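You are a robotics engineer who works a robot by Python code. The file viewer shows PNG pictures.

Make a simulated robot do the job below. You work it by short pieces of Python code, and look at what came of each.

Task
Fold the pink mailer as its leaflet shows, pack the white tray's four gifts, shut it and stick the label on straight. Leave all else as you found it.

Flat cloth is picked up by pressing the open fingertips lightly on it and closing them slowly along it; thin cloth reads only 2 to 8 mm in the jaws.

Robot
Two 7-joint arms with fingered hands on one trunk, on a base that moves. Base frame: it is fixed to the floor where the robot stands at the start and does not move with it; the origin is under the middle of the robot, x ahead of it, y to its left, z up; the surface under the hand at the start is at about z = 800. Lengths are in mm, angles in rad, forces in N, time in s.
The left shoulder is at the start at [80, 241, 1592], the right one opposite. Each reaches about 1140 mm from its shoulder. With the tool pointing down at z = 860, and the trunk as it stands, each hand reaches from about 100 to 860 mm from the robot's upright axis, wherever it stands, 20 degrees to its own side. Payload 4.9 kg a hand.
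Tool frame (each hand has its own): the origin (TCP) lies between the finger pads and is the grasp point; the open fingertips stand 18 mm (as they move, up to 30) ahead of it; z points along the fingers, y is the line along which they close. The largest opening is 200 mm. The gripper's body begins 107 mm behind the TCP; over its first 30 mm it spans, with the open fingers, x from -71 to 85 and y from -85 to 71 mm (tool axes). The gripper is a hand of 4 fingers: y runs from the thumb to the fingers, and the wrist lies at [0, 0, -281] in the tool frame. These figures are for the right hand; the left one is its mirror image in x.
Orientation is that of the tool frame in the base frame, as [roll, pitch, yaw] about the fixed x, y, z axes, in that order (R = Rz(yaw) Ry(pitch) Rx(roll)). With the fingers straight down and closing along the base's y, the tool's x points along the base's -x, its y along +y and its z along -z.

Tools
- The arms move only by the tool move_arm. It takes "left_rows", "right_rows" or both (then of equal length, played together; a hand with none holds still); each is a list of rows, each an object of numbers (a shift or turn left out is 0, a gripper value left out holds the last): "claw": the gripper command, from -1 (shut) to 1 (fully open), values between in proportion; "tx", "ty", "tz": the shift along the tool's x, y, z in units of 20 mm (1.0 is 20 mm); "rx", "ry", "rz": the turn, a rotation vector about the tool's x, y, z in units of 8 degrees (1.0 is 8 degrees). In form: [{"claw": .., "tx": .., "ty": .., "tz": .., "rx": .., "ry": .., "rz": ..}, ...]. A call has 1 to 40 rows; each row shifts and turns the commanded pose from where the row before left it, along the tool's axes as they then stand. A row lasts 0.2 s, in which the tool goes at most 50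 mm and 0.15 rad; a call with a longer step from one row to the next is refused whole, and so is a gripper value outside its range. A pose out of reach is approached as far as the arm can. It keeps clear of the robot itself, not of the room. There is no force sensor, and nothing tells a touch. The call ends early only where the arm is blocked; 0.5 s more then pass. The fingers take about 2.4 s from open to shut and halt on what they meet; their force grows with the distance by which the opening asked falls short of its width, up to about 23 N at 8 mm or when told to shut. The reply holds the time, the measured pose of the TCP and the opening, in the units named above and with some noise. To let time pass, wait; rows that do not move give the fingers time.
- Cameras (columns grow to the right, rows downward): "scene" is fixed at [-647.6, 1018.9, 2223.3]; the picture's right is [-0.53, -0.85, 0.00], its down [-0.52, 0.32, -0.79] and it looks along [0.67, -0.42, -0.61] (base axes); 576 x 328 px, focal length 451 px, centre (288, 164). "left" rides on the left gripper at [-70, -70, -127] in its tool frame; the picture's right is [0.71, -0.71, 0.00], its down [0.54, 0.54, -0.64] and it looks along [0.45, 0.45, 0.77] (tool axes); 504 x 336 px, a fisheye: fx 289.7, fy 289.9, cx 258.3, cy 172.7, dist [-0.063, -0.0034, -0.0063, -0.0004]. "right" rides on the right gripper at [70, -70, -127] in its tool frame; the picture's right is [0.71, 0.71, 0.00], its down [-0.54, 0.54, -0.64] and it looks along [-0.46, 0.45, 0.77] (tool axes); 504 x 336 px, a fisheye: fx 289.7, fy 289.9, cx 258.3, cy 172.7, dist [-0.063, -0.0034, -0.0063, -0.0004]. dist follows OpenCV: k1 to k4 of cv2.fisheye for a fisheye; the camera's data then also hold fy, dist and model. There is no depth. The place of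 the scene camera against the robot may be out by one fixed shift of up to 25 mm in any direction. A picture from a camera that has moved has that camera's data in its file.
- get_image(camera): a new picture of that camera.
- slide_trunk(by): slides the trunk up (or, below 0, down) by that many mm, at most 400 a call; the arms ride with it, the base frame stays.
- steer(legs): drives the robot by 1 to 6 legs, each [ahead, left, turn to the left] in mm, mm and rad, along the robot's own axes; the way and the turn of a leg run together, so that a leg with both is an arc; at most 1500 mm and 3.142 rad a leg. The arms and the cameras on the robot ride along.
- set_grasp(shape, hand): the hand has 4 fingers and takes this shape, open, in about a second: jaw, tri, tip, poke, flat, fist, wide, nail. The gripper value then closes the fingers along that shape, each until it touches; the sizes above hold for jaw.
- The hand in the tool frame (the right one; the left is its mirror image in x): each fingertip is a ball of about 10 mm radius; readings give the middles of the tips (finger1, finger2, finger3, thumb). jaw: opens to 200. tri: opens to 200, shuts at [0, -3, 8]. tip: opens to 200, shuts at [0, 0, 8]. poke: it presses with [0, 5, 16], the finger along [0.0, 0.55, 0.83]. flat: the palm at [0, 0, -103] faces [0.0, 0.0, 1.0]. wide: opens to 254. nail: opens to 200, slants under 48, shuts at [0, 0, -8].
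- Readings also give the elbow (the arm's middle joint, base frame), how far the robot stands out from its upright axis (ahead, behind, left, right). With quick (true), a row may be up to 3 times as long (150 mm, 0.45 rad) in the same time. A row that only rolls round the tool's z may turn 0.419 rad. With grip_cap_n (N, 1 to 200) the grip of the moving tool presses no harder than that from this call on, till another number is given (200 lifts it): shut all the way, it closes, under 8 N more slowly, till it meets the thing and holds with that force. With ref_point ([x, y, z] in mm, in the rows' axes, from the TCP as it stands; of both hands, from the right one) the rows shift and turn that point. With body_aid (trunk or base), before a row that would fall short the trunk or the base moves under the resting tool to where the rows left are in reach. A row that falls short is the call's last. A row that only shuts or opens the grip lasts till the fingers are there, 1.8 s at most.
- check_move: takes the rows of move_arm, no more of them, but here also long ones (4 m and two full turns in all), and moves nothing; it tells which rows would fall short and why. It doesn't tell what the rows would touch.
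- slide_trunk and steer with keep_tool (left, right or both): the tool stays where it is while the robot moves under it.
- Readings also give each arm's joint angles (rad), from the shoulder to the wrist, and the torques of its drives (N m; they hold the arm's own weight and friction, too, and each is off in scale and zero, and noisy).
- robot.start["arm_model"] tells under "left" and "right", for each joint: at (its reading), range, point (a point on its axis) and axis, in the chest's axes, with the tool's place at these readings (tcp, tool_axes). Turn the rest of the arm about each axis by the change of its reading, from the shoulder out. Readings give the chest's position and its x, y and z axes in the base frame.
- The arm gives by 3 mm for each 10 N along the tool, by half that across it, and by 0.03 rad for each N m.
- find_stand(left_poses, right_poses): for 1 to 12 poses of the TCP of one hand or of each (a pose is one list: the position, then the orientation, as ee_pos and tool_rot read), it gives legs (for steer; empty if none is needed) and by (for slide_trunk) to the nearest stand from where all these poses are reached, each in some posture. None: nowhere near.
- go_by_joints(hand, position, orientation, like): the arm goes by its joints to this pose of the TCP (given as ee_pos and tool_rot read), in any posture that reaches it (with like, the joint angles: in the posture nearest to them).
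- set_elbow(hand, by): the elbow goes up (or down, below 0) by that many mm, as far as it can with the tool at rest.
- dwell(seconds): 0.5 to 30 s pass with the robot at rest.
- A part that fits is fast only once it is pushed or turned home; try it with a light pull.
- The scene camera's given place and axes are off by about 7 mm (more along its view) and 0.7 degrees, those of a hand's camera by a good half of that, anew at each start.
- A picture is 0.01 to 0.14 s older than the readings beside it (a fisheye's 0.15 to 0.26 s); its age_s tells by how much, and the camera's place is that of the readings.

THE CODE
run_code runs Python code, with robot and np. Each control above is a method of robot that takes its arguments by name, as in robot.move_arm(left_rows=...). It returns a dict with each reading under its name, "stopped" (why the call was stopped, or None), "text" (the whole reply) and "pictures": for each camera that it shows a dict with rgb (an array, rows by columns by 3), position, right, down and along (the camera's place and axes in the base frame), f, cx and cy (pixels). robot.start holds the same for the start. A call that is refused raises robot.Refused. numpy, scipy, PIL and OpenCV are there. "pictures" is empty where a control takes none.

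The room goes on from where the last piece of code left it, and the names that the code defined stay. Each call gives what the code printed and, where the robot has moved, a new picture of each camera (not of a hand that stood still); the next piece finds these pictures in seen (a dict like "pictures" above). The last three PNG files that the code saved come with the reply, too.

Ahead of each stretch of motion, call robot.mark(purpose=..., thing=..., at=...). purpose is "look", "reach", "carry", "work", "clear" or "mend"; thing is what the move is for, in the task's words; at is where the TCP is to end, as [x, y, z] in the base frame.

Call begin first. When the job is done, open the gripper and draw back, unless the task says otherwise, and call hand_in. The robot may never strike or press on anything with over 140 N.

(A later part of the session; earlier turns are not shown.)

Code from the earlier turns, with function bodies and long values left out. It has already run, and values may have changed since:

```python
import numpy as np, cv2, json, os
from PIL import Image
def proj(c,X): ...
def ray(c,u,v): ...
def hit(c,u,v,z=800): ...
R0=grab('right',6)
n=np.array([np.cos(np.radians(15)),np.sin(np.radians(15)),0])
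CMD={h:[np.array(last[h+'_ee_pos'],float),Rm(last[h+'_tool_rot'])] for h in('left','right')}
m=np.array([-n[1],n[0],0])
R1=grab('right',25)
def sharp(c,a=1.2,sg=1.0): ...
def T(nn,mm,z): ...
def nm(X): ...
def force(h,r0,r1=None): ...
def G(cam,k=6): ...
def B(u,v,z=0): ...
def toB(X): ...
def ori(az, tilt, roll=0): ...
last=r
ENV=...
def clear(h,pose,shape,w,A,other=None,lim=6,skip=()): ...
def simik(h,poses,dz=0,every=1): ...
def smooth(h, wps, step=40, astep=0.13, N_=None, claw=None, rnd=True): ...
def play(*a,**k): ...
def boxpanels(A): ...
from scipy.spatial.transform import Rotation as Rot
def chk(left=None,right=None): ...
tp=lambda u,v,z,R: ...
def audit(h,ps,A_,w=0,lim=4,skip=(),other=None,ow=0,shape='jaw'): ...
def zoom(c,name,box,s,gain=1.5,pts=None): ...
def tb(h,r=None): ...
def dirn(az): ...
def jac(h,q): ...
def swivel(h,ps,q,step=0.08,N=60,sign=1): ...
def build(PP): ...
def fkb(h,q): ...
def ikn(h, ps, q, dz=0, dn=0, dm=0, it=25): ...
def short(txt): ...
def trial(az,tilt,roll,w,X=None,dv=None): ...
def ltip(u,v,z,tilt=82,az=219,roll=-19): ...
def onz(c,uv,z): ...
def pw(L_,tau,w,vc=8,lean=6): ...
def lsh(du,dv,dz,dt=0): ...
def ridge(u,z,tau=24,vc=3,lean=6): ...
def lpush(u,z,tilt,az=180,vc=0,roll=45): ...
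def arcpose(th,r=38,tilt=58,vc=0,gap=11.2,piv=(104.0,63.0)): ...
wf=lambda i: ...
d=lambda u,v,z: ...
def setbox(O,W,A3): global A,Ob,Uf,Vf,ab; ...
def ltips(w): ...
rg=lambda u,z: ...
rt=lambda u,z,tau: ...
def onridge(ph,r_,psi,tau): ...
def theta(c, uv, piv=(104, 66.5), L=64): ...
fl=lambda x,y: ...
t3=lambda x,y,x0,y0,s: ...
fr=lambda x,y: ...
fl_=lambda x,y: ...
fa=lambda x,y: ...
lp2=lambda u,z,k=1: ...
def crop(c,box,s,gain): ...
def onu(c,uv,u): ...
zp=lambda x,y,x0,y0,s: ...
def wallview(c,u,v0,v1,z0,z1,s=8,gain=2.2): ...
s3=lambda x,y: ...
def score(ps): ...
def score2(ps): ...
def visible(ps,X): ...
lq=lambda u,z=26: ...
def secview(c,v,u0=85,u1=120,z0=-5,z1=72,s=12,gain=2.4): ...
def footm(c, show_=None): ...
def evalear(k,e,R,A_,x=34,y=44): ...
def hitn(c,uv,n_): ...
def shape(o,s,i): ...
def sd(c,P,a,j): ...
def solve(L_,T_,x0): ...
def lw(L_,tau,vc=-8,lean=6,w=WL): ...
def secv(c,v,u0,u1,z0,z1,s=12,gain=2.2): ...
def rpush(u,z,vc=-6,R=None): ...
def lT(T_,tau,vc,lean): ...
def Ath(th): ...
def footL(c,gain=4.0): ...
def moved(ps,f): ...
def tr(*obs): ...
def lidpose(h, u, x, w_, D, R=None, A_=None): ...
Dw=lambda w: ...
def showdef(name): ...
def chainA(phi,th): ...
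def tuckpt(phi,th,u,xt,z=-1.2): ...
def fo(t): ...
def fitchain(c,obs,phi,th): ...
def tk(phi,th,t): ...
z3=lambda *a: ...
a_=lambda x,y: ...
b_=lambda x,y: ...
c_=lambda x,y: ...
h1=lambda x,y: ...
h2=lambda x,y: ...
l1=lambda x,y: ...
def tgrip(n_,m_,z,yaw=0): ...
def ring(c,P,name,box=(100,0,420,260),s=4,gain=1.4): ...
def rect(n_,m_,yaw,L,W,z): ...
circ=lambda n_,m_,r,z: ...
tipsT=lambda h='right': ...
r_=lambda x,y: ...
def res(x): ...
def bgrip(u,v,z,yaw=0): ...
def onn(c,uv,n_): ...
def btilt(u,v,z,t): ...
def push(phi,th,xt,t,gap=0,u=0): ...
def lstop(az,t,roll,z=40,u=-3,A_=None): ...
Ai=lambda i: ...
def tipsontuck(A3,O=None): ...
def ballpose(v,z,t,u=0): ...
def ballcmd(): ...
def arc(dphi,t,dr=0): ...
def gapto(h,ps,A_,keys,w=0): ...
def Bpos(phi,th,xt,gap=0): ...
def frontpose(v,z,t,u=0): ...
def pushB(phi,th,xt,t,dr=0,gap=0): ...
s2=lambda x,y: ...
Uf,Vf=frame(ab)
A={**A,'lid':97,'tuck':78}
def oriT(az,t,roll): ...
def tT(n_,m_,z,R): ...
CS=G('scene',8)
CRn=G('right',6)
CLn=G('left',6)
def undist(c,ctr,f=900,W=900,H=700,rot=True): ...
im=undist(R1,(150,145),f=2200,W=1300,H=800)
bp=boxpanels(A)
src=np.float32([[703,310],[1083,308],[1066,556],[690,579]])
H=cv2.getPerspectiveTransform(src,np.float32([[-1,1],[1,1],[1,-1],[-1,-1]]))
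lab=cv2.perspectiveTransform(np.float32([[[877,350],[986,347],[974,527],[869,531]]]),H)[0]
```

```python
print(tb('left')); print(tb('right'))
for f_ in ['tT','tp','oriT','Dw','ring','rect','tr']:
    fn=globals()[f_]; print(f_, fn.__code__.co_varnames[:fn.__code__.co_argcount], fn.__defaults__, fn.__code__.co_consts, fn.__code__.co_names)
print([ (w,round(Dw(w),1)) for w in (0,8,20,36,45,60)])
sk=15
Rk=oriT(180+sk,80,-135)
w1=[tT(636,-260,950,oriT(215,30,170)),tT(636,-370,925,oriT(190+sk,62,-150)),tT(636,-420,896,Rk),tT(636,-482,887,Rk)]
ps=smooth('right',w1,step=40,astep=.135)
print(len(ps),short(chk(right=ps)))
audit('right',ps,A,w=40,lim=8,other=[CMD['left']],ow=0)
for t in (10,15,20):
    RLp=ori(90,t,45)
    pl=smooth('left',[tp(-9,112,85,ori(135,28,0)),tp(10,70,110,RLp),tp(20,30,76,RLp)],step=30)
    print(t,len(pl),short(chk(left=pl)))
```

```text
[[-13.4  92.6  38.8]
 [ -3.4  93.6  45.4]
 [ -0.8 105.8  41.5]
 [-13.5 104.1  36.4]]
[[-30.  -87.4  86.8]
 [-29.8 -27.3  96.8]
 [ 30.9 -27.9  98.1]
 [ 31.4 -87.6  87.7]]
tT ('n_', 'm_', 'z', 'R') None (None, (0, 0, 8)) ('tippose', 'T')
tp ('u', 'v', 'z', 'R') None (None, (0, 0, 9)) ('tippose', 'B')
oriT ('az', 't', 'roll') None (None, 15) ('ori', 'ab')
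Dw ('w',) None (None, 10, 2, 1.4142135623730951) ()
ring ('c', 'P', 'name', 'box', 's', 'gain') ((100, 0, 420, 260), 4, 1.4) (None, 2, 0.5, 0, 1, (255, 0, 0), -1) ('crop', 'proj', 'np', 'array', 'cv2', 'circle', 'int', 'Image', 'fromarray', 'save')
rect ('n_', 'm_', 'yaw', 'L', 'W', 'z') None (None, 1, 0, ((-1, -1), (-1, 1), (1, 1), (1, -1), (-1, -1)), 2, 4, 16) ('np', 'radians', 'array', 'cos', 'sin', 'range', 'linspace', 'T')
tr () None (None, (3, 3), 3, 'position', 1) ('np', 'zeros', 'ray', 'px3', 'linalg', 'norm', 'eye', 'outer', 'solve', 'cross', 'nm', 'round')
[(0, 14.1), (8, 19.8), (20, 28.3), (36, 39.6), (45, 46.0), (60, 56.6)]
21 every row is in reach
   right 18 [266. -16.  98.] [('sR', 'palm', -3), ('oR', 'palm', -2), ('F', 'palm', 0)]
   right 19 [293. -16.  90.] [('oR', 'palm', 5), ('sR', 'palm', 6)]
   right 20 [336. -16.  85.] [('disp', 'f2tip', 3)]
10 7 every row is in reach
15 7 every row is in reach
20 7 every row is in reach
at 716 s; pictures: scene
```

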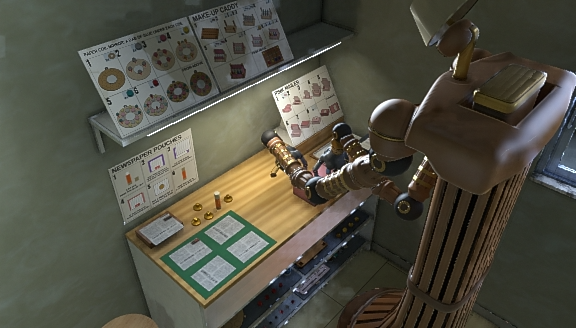

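```python
for tl in (72,76):
    Rk=oriT(180+sk,tl,-135)
    w1=[tT(636,-260,950,oriT(215,30,170)),tT(636,-375,930,oriT(190+sk,58,-150)),tT(636,-430,906,oriT(180+sk,tl-2,-135)),tT(636,-482,887,Rk)]
    ps=smooth('right',w1,step=40,astep=.135)
    print(tl,len(ps),short(chk(right=ps)))
    audit('right',ps,A,w=34,lim=14,other=[CMD['left']],ow=0)
showdef('simik'); showdef('ikn')
```

```text
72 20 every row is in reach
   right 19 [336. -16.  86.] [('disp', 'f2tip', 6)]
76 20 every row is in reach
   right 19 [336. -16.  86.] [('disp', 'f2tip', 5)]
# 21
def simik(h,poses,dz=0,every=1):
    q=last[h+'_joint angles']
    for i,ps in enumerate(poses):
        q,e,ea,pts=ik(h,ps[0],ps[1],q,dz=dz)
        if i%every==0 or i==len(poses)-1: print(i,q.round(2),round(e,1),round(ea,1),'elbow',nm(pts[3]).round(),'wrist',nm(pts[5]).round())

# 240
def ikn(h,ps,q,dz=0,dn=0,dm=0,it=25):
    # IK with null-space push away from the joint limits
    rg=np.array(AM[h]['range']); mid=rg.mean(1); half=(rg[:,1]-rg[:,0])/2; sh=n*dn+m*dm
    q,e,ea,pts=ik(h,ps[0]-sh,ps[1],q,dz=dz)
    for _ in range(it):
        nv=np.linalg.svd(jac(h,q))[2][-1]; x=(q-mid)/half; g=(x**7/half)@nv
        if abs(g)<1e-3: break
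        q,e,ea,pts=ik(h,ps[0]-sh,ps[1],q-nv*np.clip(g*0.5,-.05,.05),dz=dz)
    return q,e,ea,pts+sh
at 716 s; pictures: scene
```

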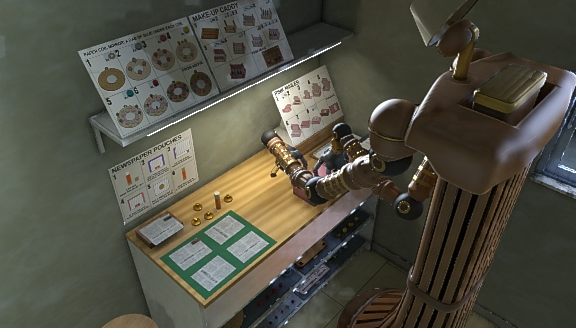

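```python
Rk=oriT(180+sk,76,-135)
ps=smooth('right',[tT(636,-260,950,oriT(215,30,170)),tT(636,-385,927,oriT(188+sk,60,-148))],step=40,astep=.135,claw=36/100-1)
simik('right',ps,every=4)
print(audit('right',ps,A,w=50,lim=12,other=[CMD['left']],ow=0), short(chk(right=ps)))
robot.mark(purpose='reach',thing='label',at=[float(x) for x in tT(636,-482,887,Rk)[0]])
r=play(right=ps)
print(nm(last['right_elbow']),last['right_joint angles'])
LA=G('right',6); zoom(LA,'a.png',(0,0,504,336),2.5,1.3)
```

```text
0 [ 1.53 -0.53 -1.6   2.06 -0.6  -1.84 -1.12] 0.0 0.0 elbow [ 164.  -74. 1051.] wrist [ 550. -132. 1194.]
4 [ 1.7  -0.42 -1.88  2.04 -0.71 -1.92 -1.55] 0.0 0.0 elbow [ 195. -117. 1032.] wrist [ 567. -122. 1215.]
8 [ 1.76 -0.27 -2.01  2.07 -0.73 -1.89 -1.98] 0.0 0.0 elbow [ 193. -178. 1009.] wrist [ 555. -134. 1207.]
12 [ 1.79 -0.12 -2.11  2.   -0.91 -1.81 -2.29] 0.0 0.0 elbow [ 181. -236.  995.] wrist [ 550. -133. 1152.]
15 [ 1.75  0.08 -2.16  1.92 -1.01 -1.74 -2.38] 0.0 0.0 elbow [ 161. -319.  989.] wrist [ 533. -155. 1072.]
0 every row is in reach
  >> right joints allow a turn about the tool's z of: [5.585, -0.524]
left [760.7  74.7 851.3] err [-1.8  0.   2.8] [ 0.4 -0.1  0.1] w 0.0 jaw q [-0.09  0.64 -0.27  1.03  0.73 -1.72 -1.94]
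right [ 709.  -201.3  931.2] err [-0.7  0.5  0.2] [-0.3  0.   0. ] w 36.4 jaw q [ 1.05 -0.18 -1.27  1.92 -1.18 -1.51 -2.5 ]
t 720.6 stopped None
[ 130.9 -223.9  994.8] [1.052, -0.18, -1.271, 1.916, -1.185, -1.508, -2.503]
at 721 s; pictures: scene, right, a.png
```

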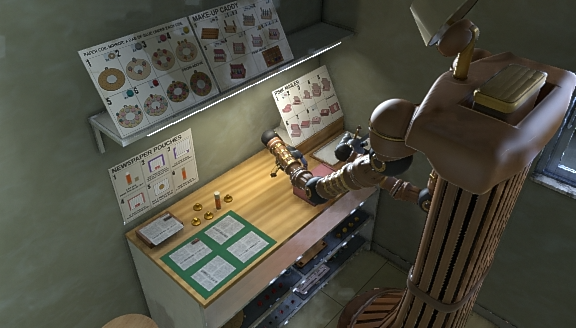

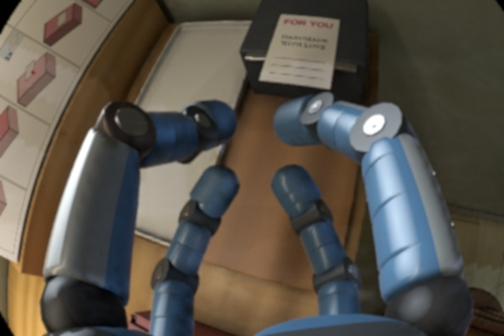

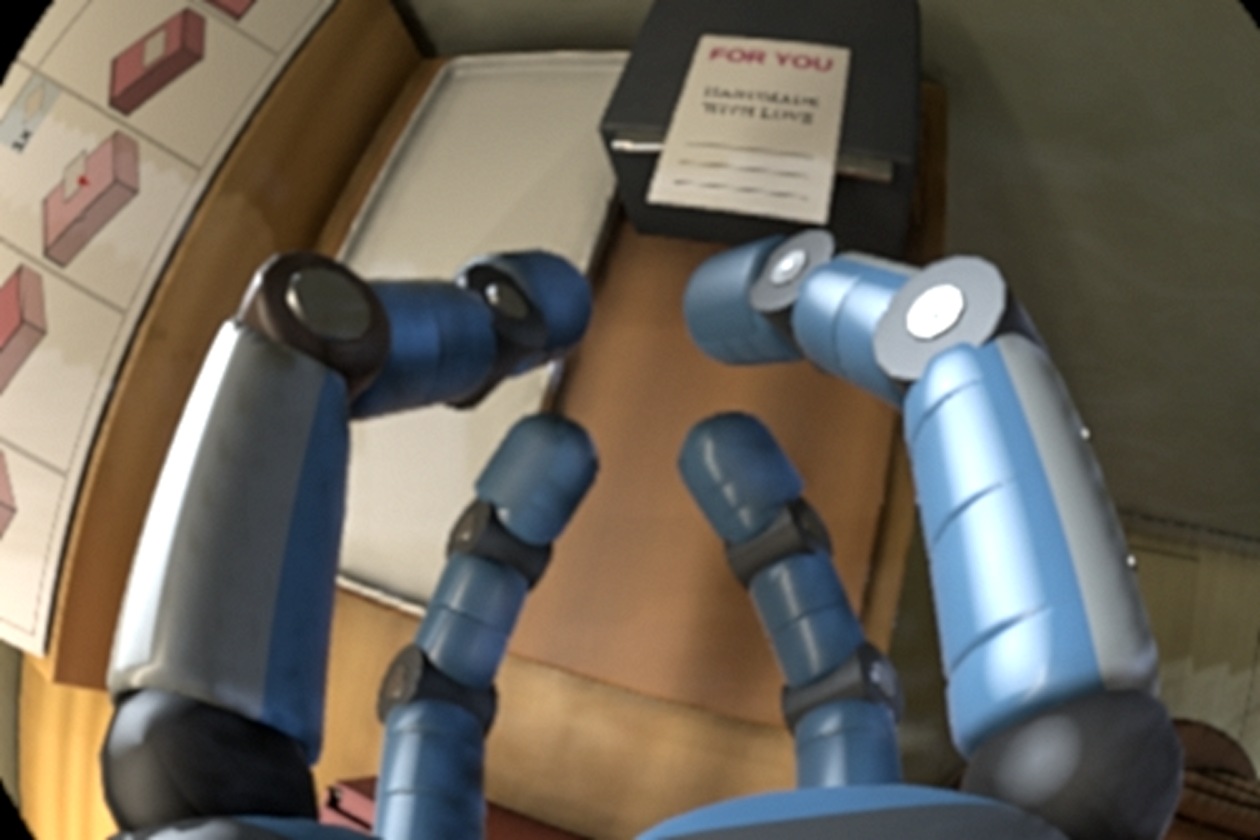

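```python
zoom(LA,'a.png',(230,0,380,110),8,1.4)
zoom(R0,'b.png',(40,0,190,120),8,1.3)
```

```text
at 721 s; pictures: a.png, b.png
```

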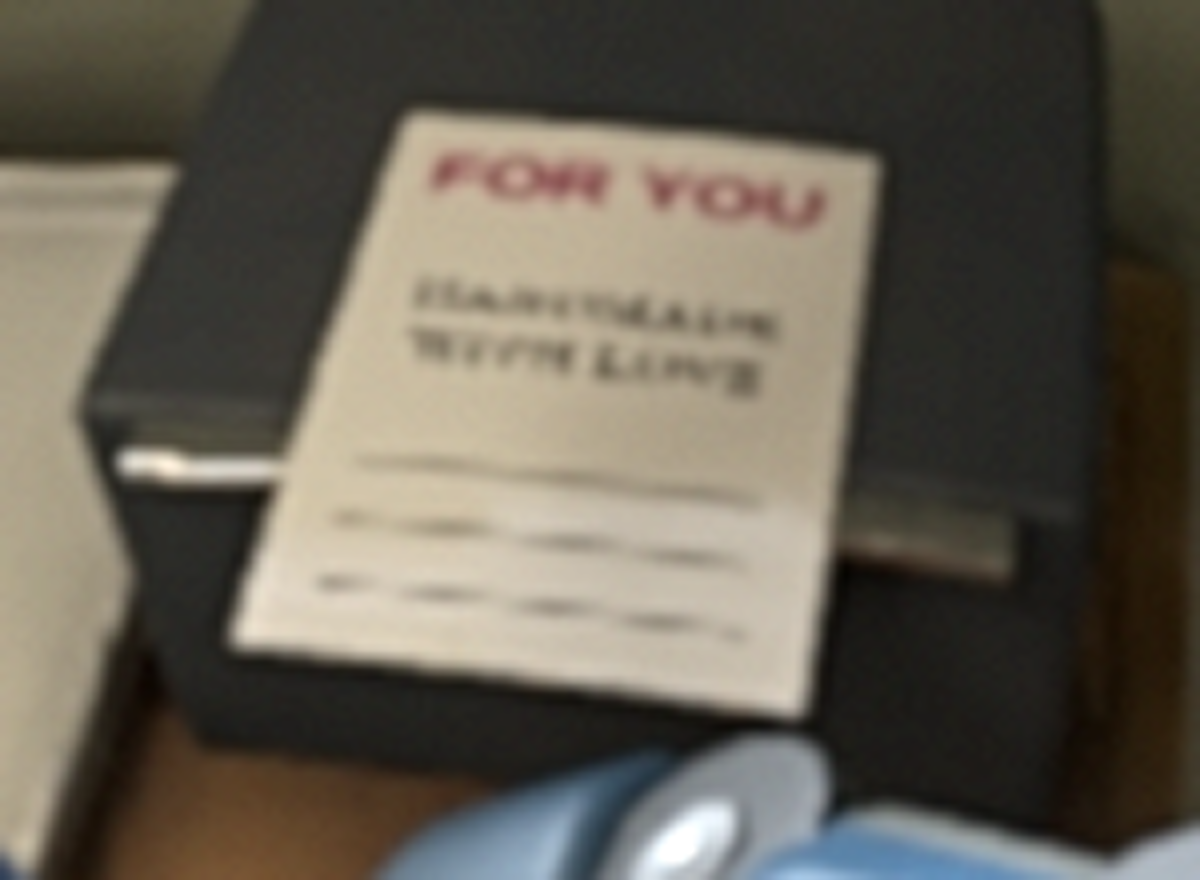

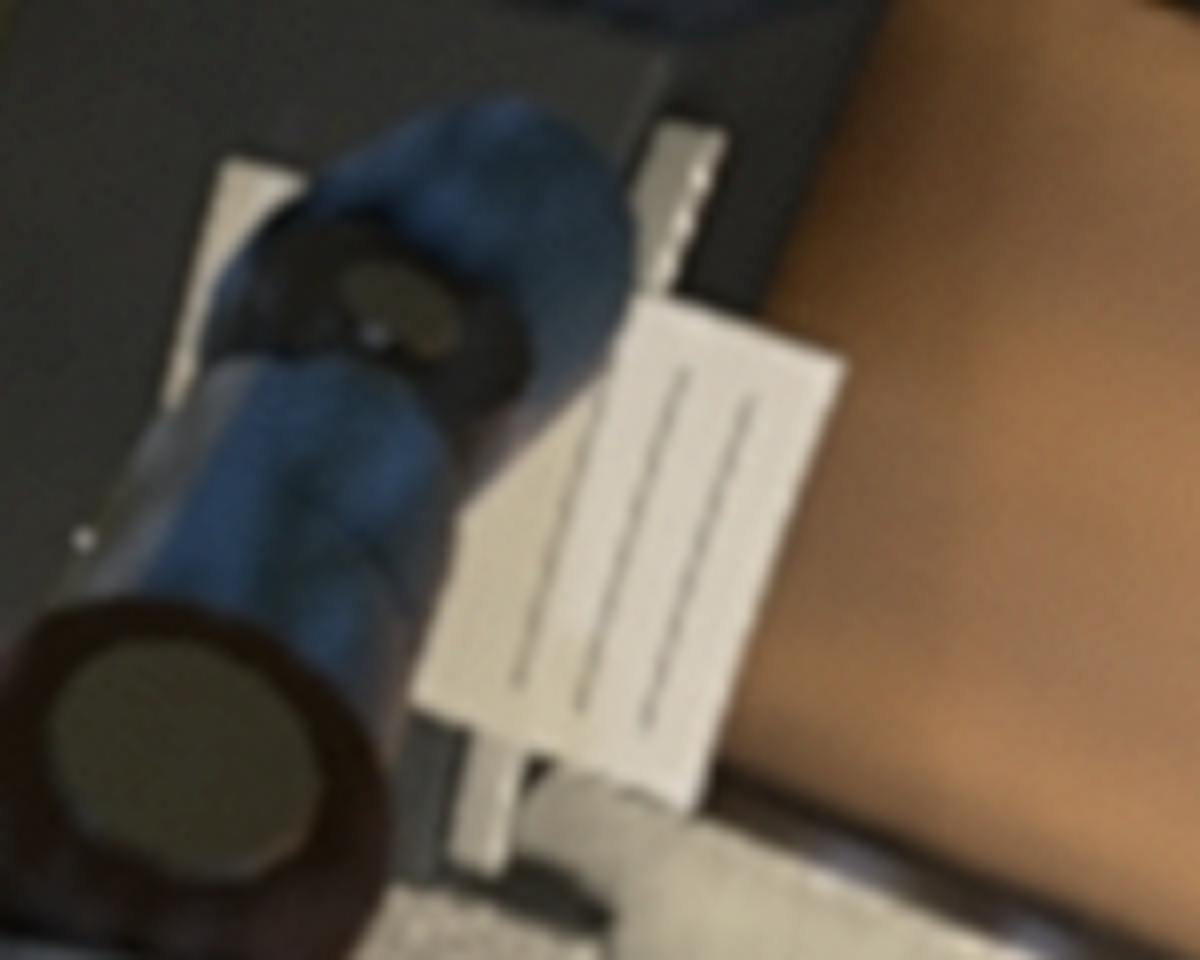

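```python
a=lambda x,y: z3(x,y,230,0,8); b=lambda x,y: z3(x,y,40,0,8)
print('near front',tr((LA,a(805,718)),(R0,b(848,360))))
print('near back',tr((LA,a(228,646)),(R0,b(692,812))))
print('far front',tr((LA,a(882,156)),(R0,b(225,157))))
print('bar front tip',tr((LA,a(1012,580)),(R0,b(728,135))))
print('bar back tip',tr((LA,a(115,468)),(R0,b(497,876))))
print('body top front',tr((LA,a(1082,520)),(R0,b(668,58))))
for z in (880,884,887,890):
    print(z,[nm(hit(LA,*zp(x,y,230,0,8),z)).round(1).tolist() for x,y in [(805,718),(228,646),(882,156),(405,111),(1012,580),(115,468),(1082,520),(80,415)]])
print(nm(hit(LA,*zp(205,742,230,0,8),812)))
```

```text
near front (array([ 604.1, -469.3,  886.6]), array([2., 2.]))
near back (array([ 665.8, -468.9,  885.4]), array([2.1, 2.1]))
far front (array([ 605.8, -560.4,  888.5]), array([2.1, 2.1]))
bar front tip (array([ 584.9, -493.3,  886.2]), array([2.2, 2.2]))
bar back tip (array([ 686.4, -493. ,  885.4]), array([2., 2.]))
body top front (array([ 578.1, -503.5,  887.4]), array([2.6, 2.6]))
880 [[603.0, -472.4, 880.0], [666.0, -471.0, 880.0], [604.9, -568.4, 880.0], [668.7, -567.1, 880.0], [583.1, -496.7, 880.0], [687.2, -495.8, 880.0], [575.9, -507.8, 880.0], [694.4, -504.1, 880.0]]
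884 [[602.7, -469.5, 884.0], [664.4, -468.2, 884.0], [604.6, -563.6, 884.0], [667.0, -562.3, 884.0], [583.2, -493.3, 884.0], [685.1, -492.5, 884.0], [576.1, -504.2, 884.0], [692.2, -500.6, 884.0]]
887 [[602.5, -467.4, 887.0], [663.2, -466.0, 887.0], [604.3, -559.9, 887.0], [665.8, -558.7, 887.0], [583.3, -490.8, 887.0], [683.6, -489.9, 887.0], [576.2, -501.5, 887.0], [690.6, -498.0, 887.0]]
890 [[602.2, -465.2, 890.0], [662.0, -463.9, 890.0], [604.0, -556.3, 890.0], [664.5, -555.1, 890.0], [583.3, -488.2, 890.0], [682.1, -487.4, 890.0], [576.4, -498.8, 890.0], [688.9, -495.3, 890.0]]
[ 691.6 -501.9  812. ]
at 721 s; pictures: none, as the robot has not moved
```

```python
ENV['disp']=([576,-640,800],[692,-501,886]); ENV['bar']=([583,-502,882],[686,-492,886])
def RV(ax,deg): return Rot.from_rotvec(np.asarray(ax,float)*np.radians(deg)).as_matrix()
Zz=np.array([0,0,1.])
def pickR(sk,inc): return RV(n,inc)@oriT(181+sk,90,-135)
def layR(sk,inc,yaw=0): return RV(Zz,yaw)@RV(Uf,-inc)@ori(270+sk,90,-135)
print(np.cross(n,m), pickR(0,14)[:,2]@np.array([n,m,Zz]).T, layR(0,18)[:,2]@np.array([Uf,Vf,Zz]).T)
for sk in (0,5,10,15):
    Rk=pickR(sk,14)
    wa=[tT(634,-438,897,pickR(sk,19)),tT(634,-462,887,Rk),tT(634,-481,886,Rk)]
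    wb=[tT(634,-440,915,pickR(sk,16)),tT(625,-330,950,oriT(215+sk,76,-135)),tT(615,-200,940,oriT(255+sk,74,-135)),tp(20,-28,90,layR(sk,19)),tp(20,-80,100,layR(sk,19))]
    ps=smooth('right',wa+wb,step=40,astep=.135)
    print(sk,len(ps),short(chk(right=ps[:40])))
    audit('right',ps,A,w=lambda i:36 if i<7 else 10,lim=8)
```

```text
[ 0. -0.  1.] [ 0.01745241 -0.97014795 -0.24188505] [ 6.65604573e-17  9.51056516e-01 -3.09016994e-01]
0 19 every row is in reach
   right 16 [ 26. -37. 103.] [('F', 'f3m', 8)]
   right 17 [ 19. -43.  93.] [('F', 'f3m', 1), ('F', 'f2m', 1), ('lid', 'f3d', 6)]
5 18 every row is in reach
   right 16 [ 20. -42.  93.] [('F', 'f2m', -1), ('F', 'f3m', 1), ('lid', 'f2m', 5)]
10 18 every row is in reach
   right 15 [ 28. -37. 103.] [('F', 'f2m', 7)]
   right 16 [ 21. -42.  93.] [('F', 'f2m', -3), ('F', 'f3m', 2), ('lid', 'f2m', 4)]
15 18 every row is in reach
   right 15 [ 28. -37. 102.] [('F', 'f2m', 4), ('F', 'f2p', 6)]
   right 16 [ 22. -42.  93.] [('F', 'f2m', -4), ('F', 'f2p', 2), ('F', 'f3m', 3)]
at 721 s; pictures: scene
```

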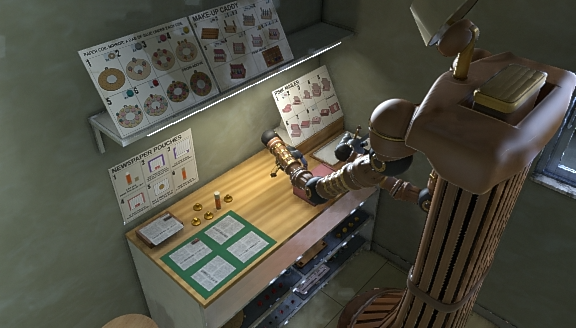

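```python
sk=0; Rk=pickR(0,14)
wa=[tT(634,-436,898,pickR(0,20)),tT(634,-460,887,Rk),tT(634,-480,886,Rk)]
ps=smooth('right',wa,step=22,astep=.12)
print(len(ps),audit('right',ps,A,w=36,lim=8),short(chk(right=ps)))
for q in ps: print(nm(q[0]+q[1]@[0,0,8]).round())
r=play(right=ps)
print(tipsT('right'),nm(last['right_elbow']))
LB=G('right',6); zoom(LB,'a.png',(130,20,390,260),5,1.4)
```

```text
6 0 every row is in reach
[ 636. -397.  919.]
[ 635. -411.  911.]
[ 634. -426.  903.]
[ 634. -442.  895.]
[ 634. -460.  887.]
[ 634. -480.  886.]
  >> right joints allow a turn about the tool's z of: [5.236, -0.698]
left [761.   74.3 851.2] err [-1.5 -0.4  2.7] [ 0.4 -0.1  0.1] w 0.0 jaw q [-0.09  0.63 -0.27  1.03  0.73 -1.72 -1.94]
right [ 734.3 -292.4  889.4] err [-0.2 -0.3  1.5] [-0.1 -0.3  0.1] w 36.3 jaw q [ 0.64  0.19 -1.01  1.47 -1.16 -1.89 -2.26]
t 723.1 stopped None
[[ 614.3 -484.9  906.5]
 [ 614.4 -475.7  868.7]
 [ 653.7 -475.1  868.5]
 [ 653.8 -484.9  907. ]] [ 235.4 -339.  1000.9]
at 723 s; pictures: scene, right, a.png
```

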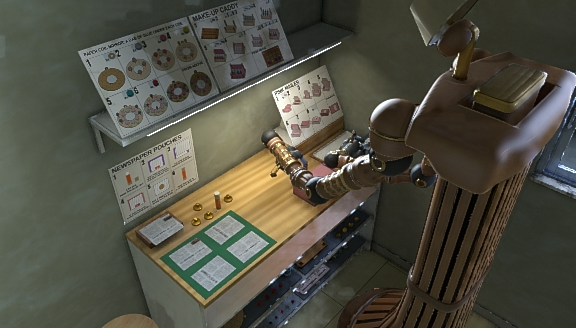

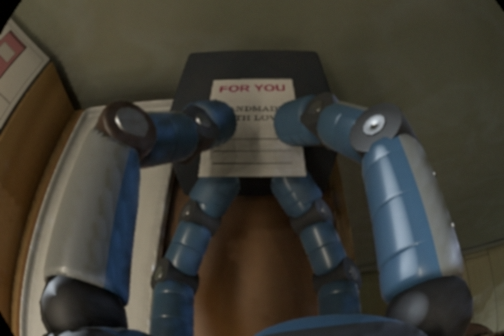

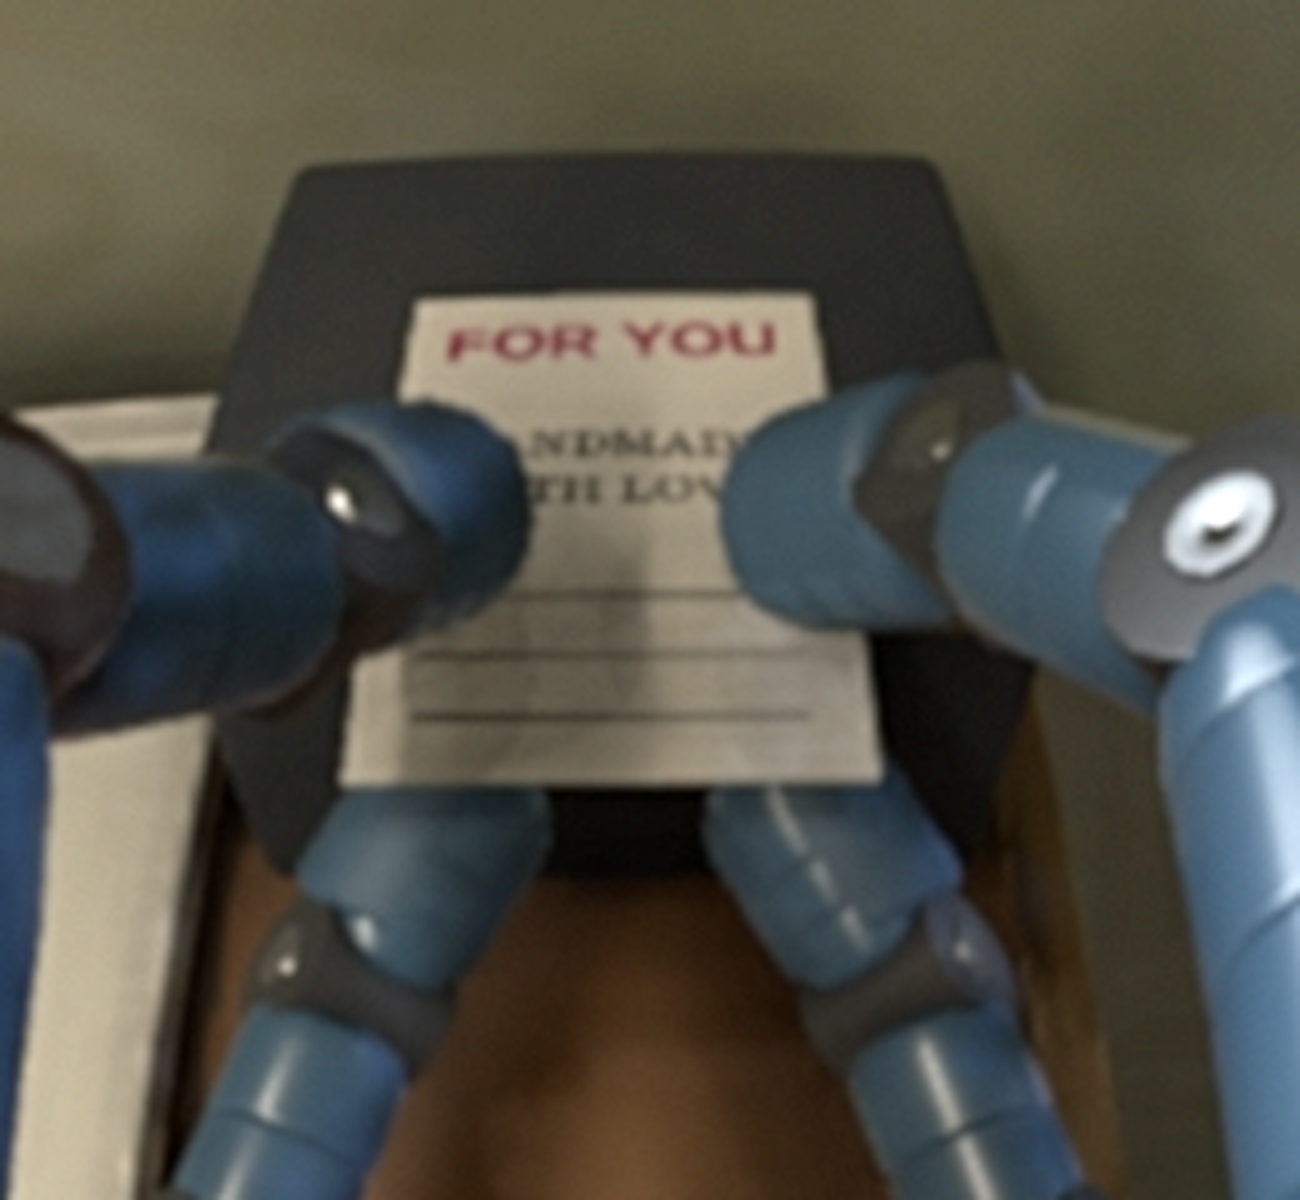

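```python
c=lambda x,y: z3(x,y,130,20,5)
for nme,p1,p2,p3 in [('near front',(805,718),(882,781),(848,360)),('near back',(228,646),(340,784),(692,812)),('far front',(882,156),(815,292),(225,157)),('far back',(405,111),(417,297),None)]:
    print(nme,tr((LA,a(*p1)),(LB,c(*p2))), tr((LB,c(*p2)),(R0,b(*p3))) if p3 else '', nm(hit(LB,*zp(*p2,130,20,5),886.5)))
zoom(LB,'a.png',(130,20,390,260),4,1.4,pts=[T(*x) for x in tipsT('right')])
showdef('force')
```

```text
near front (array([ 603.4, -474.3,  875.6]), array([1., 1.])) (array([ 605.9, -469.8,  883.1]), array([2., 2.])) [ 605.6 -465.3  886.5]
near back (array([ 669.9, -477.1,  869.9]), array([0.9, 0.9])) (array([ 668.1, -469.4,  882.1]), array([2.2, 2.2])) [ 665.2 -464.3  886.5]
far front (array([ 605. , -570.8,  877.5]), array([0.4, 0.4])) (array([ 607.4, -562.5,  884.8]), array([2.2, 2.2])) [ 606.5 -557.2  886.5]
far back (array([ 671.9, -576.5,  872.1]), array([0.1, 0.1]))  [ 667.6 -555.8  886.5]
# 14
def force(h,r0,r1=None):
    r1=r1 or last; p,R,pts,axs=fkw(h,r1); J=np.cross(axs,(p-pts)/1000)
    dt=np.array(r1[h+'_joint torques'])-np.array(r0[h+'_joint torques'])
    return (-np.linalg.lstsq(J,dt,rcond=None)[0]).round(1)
at 723 s; pictures: a.png
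```

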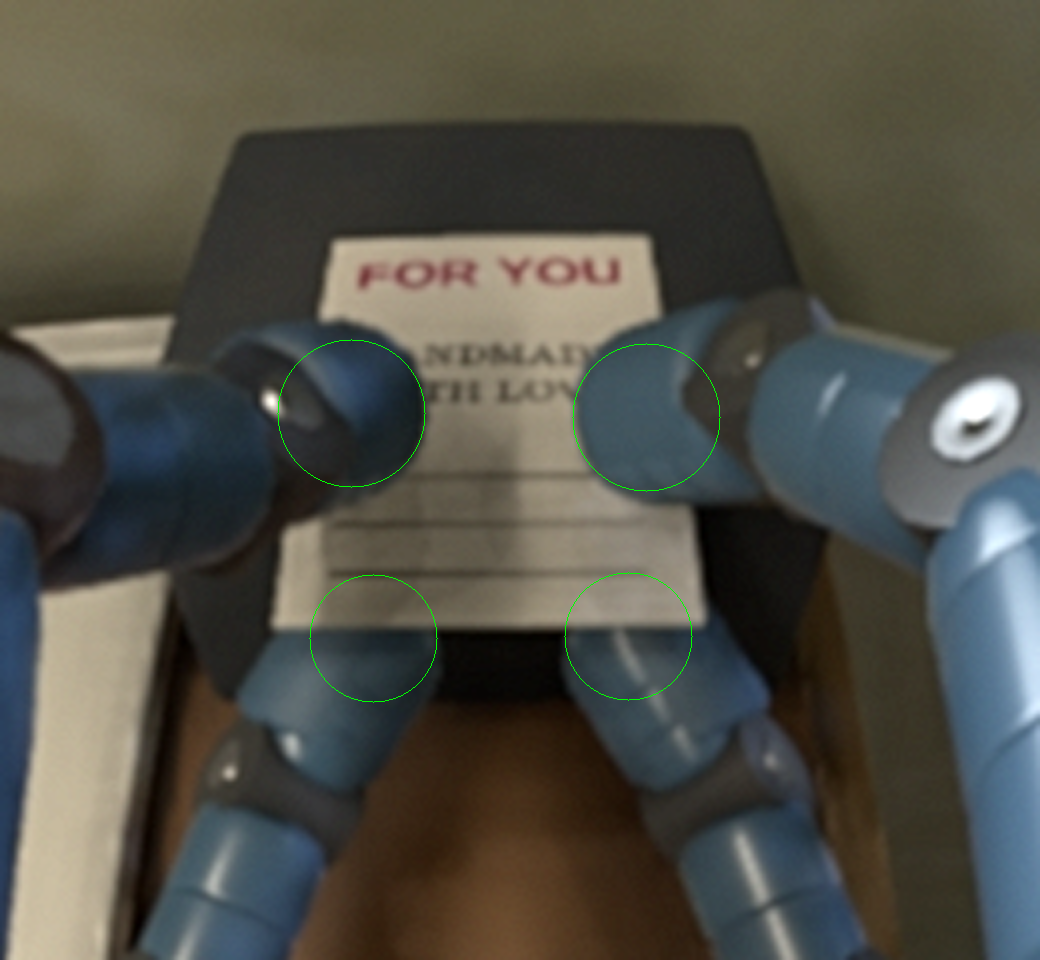

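```python
robot.mark(purpose='reach',thing='label',at=[float(x) for x in tT(635.5,-480,885,Rk)[0]])
p=tT(635.5,-480,885,Rk)
r=play(right=[p+(-0.8,),p+(-1,),p+(-1,),p+(-1,)],grip_cap_n=10)
r0=last
print(tipsT('right'),last['right_fingertips'])
LC=G('right',4); zoom(LC,'a.png',(130,20,390,260),4,1.4)
```

```text
>> right joints allow a turn about the tool's z of: [5.236, -0.698]
left [762.6  74.7 849.4] err [0.1 0.  0.9] [ 0.4 -0.1  0.1] w 0.0 jaw q [-0.09  0.63 -0.27  1.03  0.73 -1.72 -1.94]
right [ 735.2 -292.8  888.5] err [-0.7 -1.1  1.6] [-0.1 -0.2 -0.1] w 4.8 jaw q [ 0.64  0.19 -1.01  1.46 -1.15 -1.89 -2.26]
t 725.5 stopped None
[[ 626.3 -483.1  894.4]
 [ 627.2 -478.7  879.4]
 [ 642.  -479.   878.7]
 [ 642.7 -482.3  894.5]] [[11.5, 0.0, 8.2], [-0.1, 10.4, 7.5], [-11.0, 0.5, 8.2], [-0.2, -11.5, 7.6]]
at 726 s; pictures: scene, right, a.png
```

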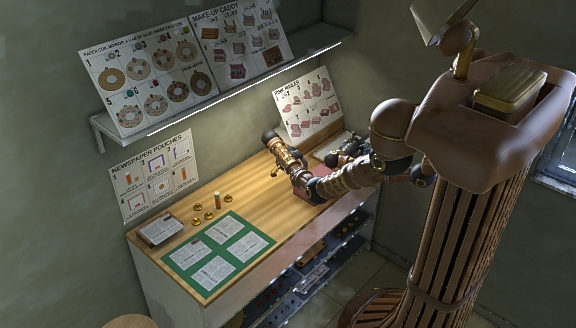

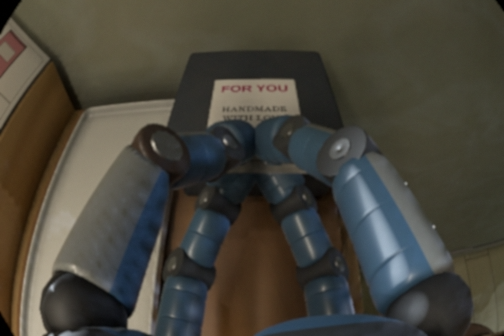

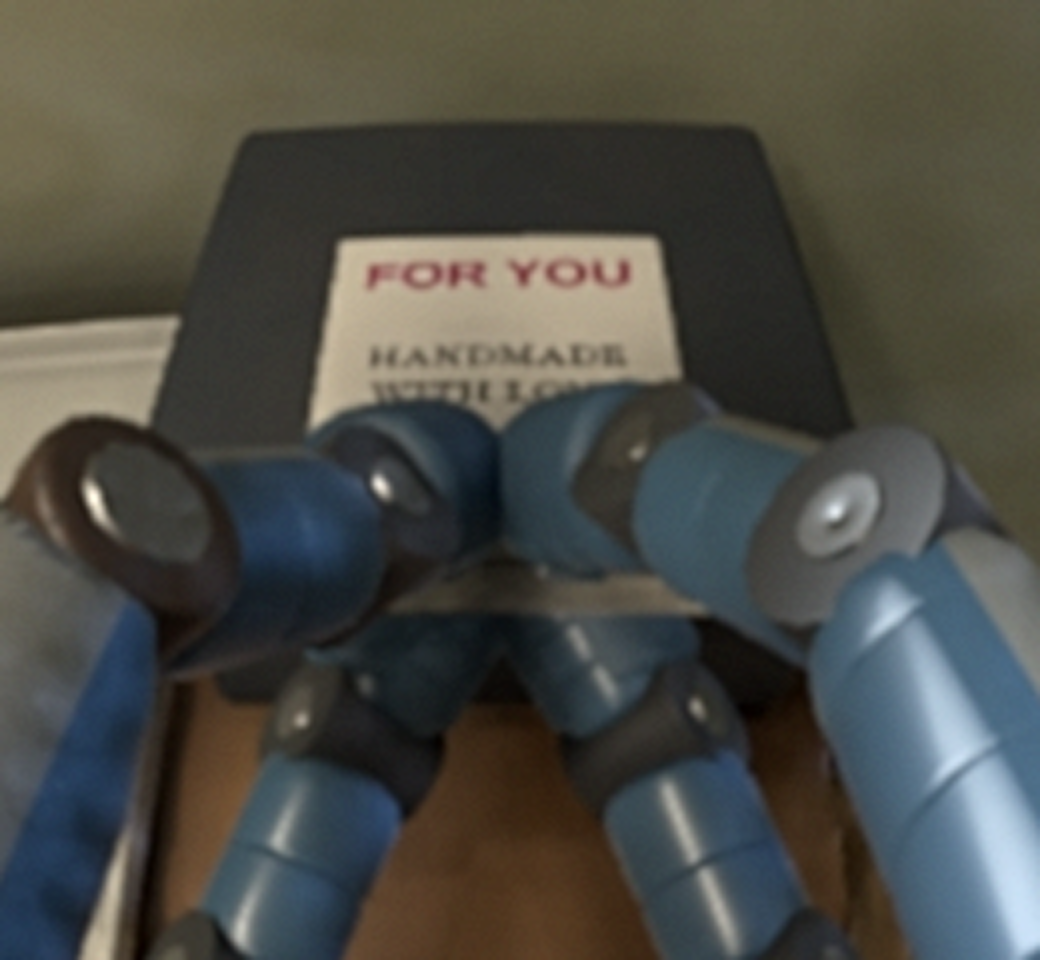

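```python
robot.mark(purpose='carry',thing='label',at=[float(x) for x in tp(20,-28,94,layR(0,20))[0]])
ps=smooth('right',[tT(635.5,-477,895,Rk),tT(635.5,-464,910,Rk)],step=7,astep=.1)
print(len(ps))
r=play(right=ps)
print(force('right',r0),tipsT('right'))
LD=G('right',4); zoom(LD,'a.png',(130,20,390,260),4,1.4)
```

```text
5
  >> right joints allow a turn about the tool's z of: [5.236, -0.698]
left [762.5  75.  849.3] err [0.  0.3 0.8] [ 0.4 -0.1  0.1] w 0.0 jaw q [-0.09  0.63 -0.27  1.03  0.73 -1.72 -1.94]
right [ 731.8 -276.5  913.1] err [ 0.  -0.3  1.2] [-0.  -0.1  0.2] w 4.1 jaw q [ 0.61  0.2  -1.01  1.52 -1.16 -1.95 -2.3 ]
t 727.0 stopped None
[-1.3  1.9 -1.5] [[ 627.3 -466.6  919. ]
 [ 628.2 -462.1  904. ]
 [ 642.9 -462.3  903.3]
 [ 643.7 -465.6  919.1]]
at 727 s; pictures: scene, right, a.png
```

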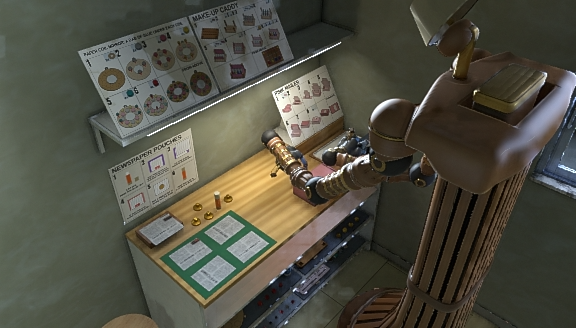

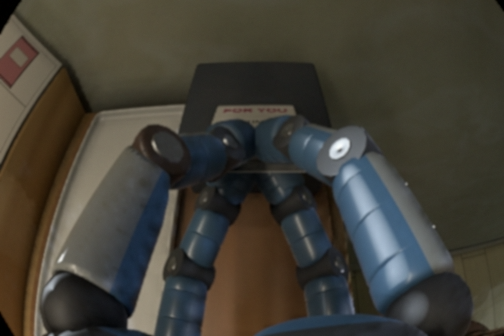

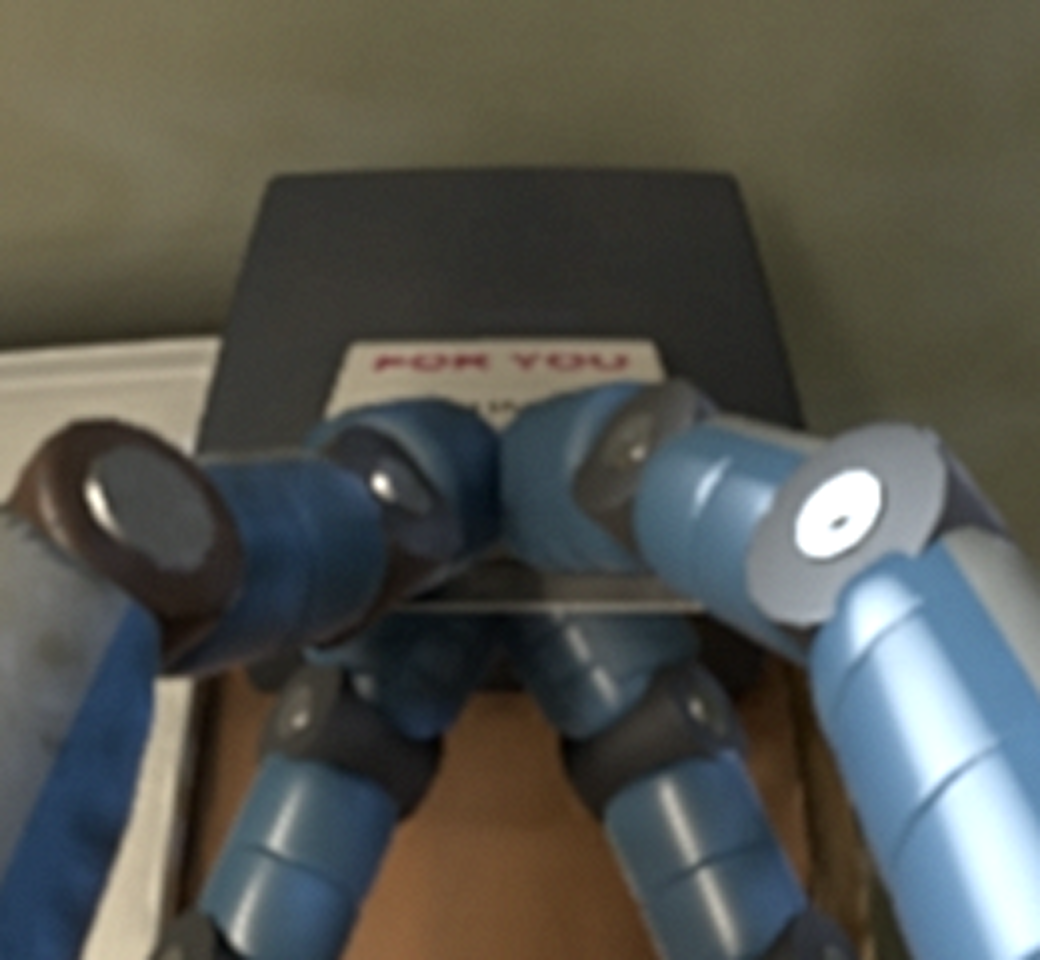

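```python
def farpose(cam,pl,pr,Wd=61.):
    # far corners from their two rays and the label's width, assuming a level far edge
    best=None
    for z in np.arange(cam['position'][2]-260,cam['position'][2]-20,.25):
        X1=hit(cam,*pl,z); X2=hit(cam,*pr,z); e=abs(np.linalg.norm(X1-X2)-Wd)
        if best is None or e<best[0]: best=(e,X1,X2)
    return best[1],best[2]
q4=lambda x,y: zp(x,y,130,20,4)
for cam,pl,pr in [(LC,(338,239),(659,236)),(LD,(351,342),(654,339))]:
    X1,X2=farpose(cam,q4(*pl),q4(*pr)); print(nm(X1),nm(X2), nm(hit(cam,*q4(*pl),886)), nm(hit(cam,*q4(*pr),886)))
for cam,pts in [(LB,[(240,133),(748,128)]),(LC,[(246,133),(755,130)]),(LD,[(272,178),(735,175)])]:
    print([nm(hit(cam,*q4(*p_),886)) for p_ in pts])
```

```text
[ 667.1 -554.8  887.5] [ 606.1 -556.   887.5] [ 667.6 -557.   886. ] [ 605.8 -558.2  886. ]
[ 666.3 -534.5  886.6] [ 605.3 -535.9  886.6] [ 666.4 -535.2  886. ] [ 605.2 -536.6  886. ]
[array([ 695.6, -601.3,  886. ]), array([ 580.6, -603.3,  886. ])]
[array([ 694.9, -602.4,  886. ]), array([ 579.7, -603.8,  886. ])]
[array([ 694.3, -600.6,  886. ]), array([ 579.5, -602.6,  886. ])]
at 727 s; pictures: none, as the robot has not moved
```

```python
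RLp=ori(90,15,45)
wb=[tT(634,-440,940,pickR(0,14)),tT(625,-335,962,oriT(215,76,-135)),tT(620,-215,962,oriT(252,74,-135)),tp(20,-28,150,layR(0,17))]
pr_=smooth('right',wb,step=40,astep=.13)
pl_=smooth('left',[tp(-9,115,80,ori(138,29,-3)),tp(14,112,108,RLp)],step=20,N_=len(pr_),claw=20/100-1)
print(len(pr_),len(pl_),short(chk(left=pl_,right=pr_)))
audit('right',pr_,A,w=6,lim=15,other=pl_,ow=20); audit('left',pl_,A,w=20,lim=5)
simik('right',pr_,every=3); simik('left',pl_,every=4)
def camat(h,pose):
    p,R=pose[:2]; c0=CLn if h=='left' else CRn
    P0,R0_=POSE0[h]; d=dict(c0)
    d['position']=p+R@(R0_.T@(c0['position']-P0))
    for k in ('right','down','along'): d[k]=R@(R0_.T@c0[k])
    return d
POSE0={'left':(np.array([761.0,74.4,850.2]),Rot.from_euler('xyz',[2.586,-0.143,-0.466]).as_matrix()),'right':(np.array([608.4,19.2,903.5]),Rot.from_euler('xyz',[3.022,0.13,2.607]).as_matrix())}
cc=camat('left',pl_[-1]); print(toB(cc['position']).round())
for P in [(-10,52,63),(50,52,63),(-10,-40,90),(50,-40,90),(-10,48,115),(50,48,115),(-98,73,63),(98,73,63),(98,-60,60),(-98,-60,60)]: print(P,proj(cc,B(*P)).round())
```

```text
13 13 every row is in reach
Traceback (most recent call last):
  File "code44", line 10, in boxpanels
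    out=_bp(A)
  File "code142", line 4, in _bp
    out=_bp0(A)
  File "code19", line 42, in boxpanels
    Ld=child(M,(0,H_),0,g('lid')); add('lid',Ld,[[-LW,0],[LW,0],[LW,LD],[-LW,LD]])
                                   ~~~^^^^^^^^^^^^^^^^^^^^^^^^^^^^^^^^^^^^^^^^^^^^
  File "code19", line 32, in add
    def add(nm_,M,poly): out[nm_]=(M,np.array(poly,float))
                                     ~~~~~~~~^^^^^^^^^^^^
TypeError: float() argument must be a string or a real number, not 'dict'
at 727 s; pictures: scene
```

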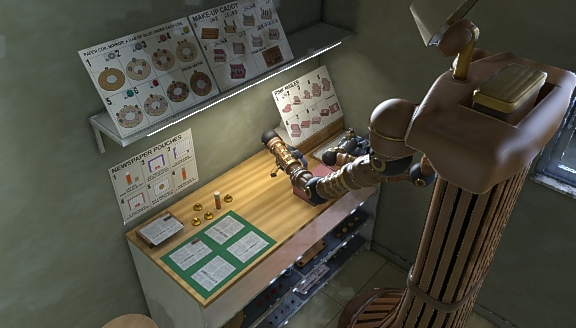

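```python
import types
PLA,PLB,PLC,PLD=LA,LB,LC,LD
def names_of(code):
    s=set(code.co_names)
    for k in code.co_consts:
        if isinstance(k,types.CodeType): s|=names_of(k)
    return s
for nme,fn in list(globals().items()):
    if isinstance(fn,types.FunctionType) and fn.__globals__ is globals():
        hitn=names_of(fn.__code__)&{'LA','LB','LC','LD','a','b','c','H','src','lab','p','r0','sk','ps','wa','wb','Rk','im','bp','Zz','RV','t','z','q'}
        if hitn: print(nme,hitn)
LD=130.
for k in ('lid','tuck','dL','F'):
    M,poly=boxpanels(A)[k]; W_=M[:3,3]+poly@M[:3,:2].T; print(k,W_.min(0).round(1),W_.max(0).round(1))
```

```text
rtb {'p'}
_bp0 {'LD'}
pickR {'RV'}
layR {'RV', 'Zz'}
lid [-98.5 -56.9  58.7] [98.5 73.  63.3]
tuck [-93.  -66.8   2.6] [ 93.  -56.9  58.7]
dL [-98.5 -50.9   6.6] [-97.6  72.   63.2]
F [-106.  -73.    0.] [106.  -67.5  63.3]
at 727 s; pictures: none, as the robot has not moved
```

```python
audit('right',pr_,A,w=6,lim=15,other=pl_,ow=20); audit('left',pl_,A,w=20,lim=5)
simik('right',pr_,every=3); simik('left',pl_,every=4)
def camat(h,pose):
    p,R=pose[:2]; c0=CLn if h=='left' else CRn
    P0,R0_=POSE0[h]; d=dict(c0)
    d['position']=p+R@(R0_.T@(c0['position']-P0))
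    for k in ('right','down','along'): d[k]=R@(R0_.T@c0[k])
    return d
POSE0={'left':(np.array([761.0,74.4,850.2]),Rot.from_euler('xyz',[2.586,-0.143,-0.466]).as_matrix()),'right':(np.array([608.4,19.2,903.5]),Rot.from_euler('xyz',[3.022,0.13,2.607]).as_matrix())}
cc=camat('left',pl_[-1]); print(toB(cc['position']).round())
for P in [(-10,52,63),(50,52,63),(-10,-40,90),(50,-40,90),(-10,48,115),(50,48,115),(-98,73,63),(98,73,63),(98,-60,60),(-98,-60,60)]: print(P,proj(cc,B(*P)).round())
```

```text
left 0 [-14. 107.  55.] [('B', 'f1m', -2), ('lid', 'f1m', -2), ('B', 'f1d', 0)]
   left 1 [-14. 111.  63.] [('B', 'f1d', 4), ('B', 'f1m', 4), ('lid', 'f1m', 5)]
0 [ 0.53  0.21 -0.97  1.58 -1.19 -2.01 -2.37] 0.4 0.1 elbow [ 247. -333. 1003.] wrist [ 624. -161. 1012.]
3 [ 0.65 -0.13 -1.02  1.84 -1.43 -1.55 -2.57] 0.0 0.0 elbow [ 125. -254.  990.] wrist [ 514. -116. 1031.]
6 [ 0.51 -0.4  -0.81  2.01 -1.47 -1.06 -2.69] 0.0 0.0 elbow [  18. -205. 1013.] wrist [ 420. -107. 1037.]
9 [ 0.33 -0.53 -0.63  2.13 -1.27 -0.7  -2.91] 0.0 0.0 elbow [ -45. -216. 1033.] wrist [ 360. -125. 1043.]
12 [-0.51 -0.45 -0.06  2.18 -0.91 -0.72 -3.  ] 0.0 0.0 elbow [  -8. -378. 1016.] wrist [ 343. -159. 1040.]
0 [-0.1   0.66 -0.27  1.01  0.73 -1.74 -1.93] 0.0 0.0 elbow [ 439.  134. 1109.] wrist [ 832.    2. 1100.]
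4 [-0.13  0.76 -0.3   0.94  0.7  -1.82 -1.9 ] 0.0 0.0 elbow [ 466.  121. 1138.] wrist [ 855.  -24. 1137.]
8 [-0.17  0.81 -0.38  0.95  0.61 -1.88 -1.81] 0.0 0.0 elbow [ 477.  102. 1156.] wrist [ 850.  -80. 1174.]
12 [-0.24  0.87 -0.46  0.9   0.51 -1.92 -1.72] 0.0 0.0 elbow [ 486.   70. 1178.] wrist [ 835. -155. 1196.]
[-84. 147. 241.]
(-10, 52, 63) [195.  78.]
(50, 52, 63) [203. 145.]
(-10, -40, 90) [87. 91.]
(50, -40, 90) [104. 149.]
(-10, 48, 115) [152. 110.]
(50, 48, 115) [169. 185.]
(-98, 73, 63) [217. -40.]
(98, 73, 63) [230. 192.]
(98, -60, 60) [120. 167.]
(-98, -60, 60) [83. -7.]
at 727 s; pictures: none, as the robot has not moved
```

```python
print(clear('left',CMD['left'],'jaw',0,A,lim=15))
pl_=smooth('left',[tp(-9,122,56,ori(146,31,-11)),tp(-3,122,88,ori(128,25,7)),tp(14,112,108,RLp)],step=20,N_=len(pr_))
pl_[4]=pl_[4][:2]+(20/100-1,)
audit('left',pl_,A,w=lambda i:0 if i<4 else 20,lim=8); audit('right',pr_,A,w=6,lim=15,other=pl_,ow=20)
txt=short(chk(left=pl_,right=pr_)); print(len(pl_),len(pr_),txt)
assert 'every row' in txt and len(pl_)==len(pr_)
r=play(left=pl_,right=pr_)
print(tb('right'),tb('left'),nm(last['right_elbow']))
PR1=G('right',6); PL1=G('left',6)
zoom(PR1,'a.png',(0,0,504,336),2.5,1.3); zoom(PL1,'b.png',(0,0,504,336),2.5,1.3)
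```

```text
[('B', 'f1m', 0), ('lid', 'f1m', 1), ('B', 'f1d', 5), ('B', 'f2d', 6), ('B', 'f2m', 6), ('lid', 'f2m', 6), ('B', 'f1p', 7), ('lid', 'f2d', 7), ('lid', 'f1p', 7), ('B', 'f1tip', 11), ('B', 'f2tip', 11), ('lid', 'f1d', 11)]
13 13 every row is in reach
  >> left joints allow a turn about the tool's z of: [1.396, -5.061]
  >> right joints allow a turn about the tool's z of: [6.109, -0.524]
left [781.1  50.7 921.8] err [1.6 0.2 2.1] [ 0.4 -0.3  0.1] w 20.0 jaw q [-0.24  0.87 -0.46  0.91  0.5  -1.92 -1.71]
right [632.9   4.7 955.7] err [-2.1 -1.7  0.1] [-0.1  0.1  0.3] w 4.8 jaw q [-1.46 -0.56  0.49  2.18 -0.93 -1.11 -2.63]
t 734.3 stopped None
[[ 29.2 -28.8 158.1]
 [ 29.3 -34.2 142.6]
 [ 14.1 -33.8 143.7]
 [ 13.6 -29.9 157.8]] [[  0.2  99.8 114.5]
 [ 28.8 100.6 114.7]
 [ 28.  127.7 106.7]
 [  0.8 126.6 108.4]] [ 123.4 -511.7 1041.6]
at 734 s; pictures: scene, right, left, a.png, b.png
```

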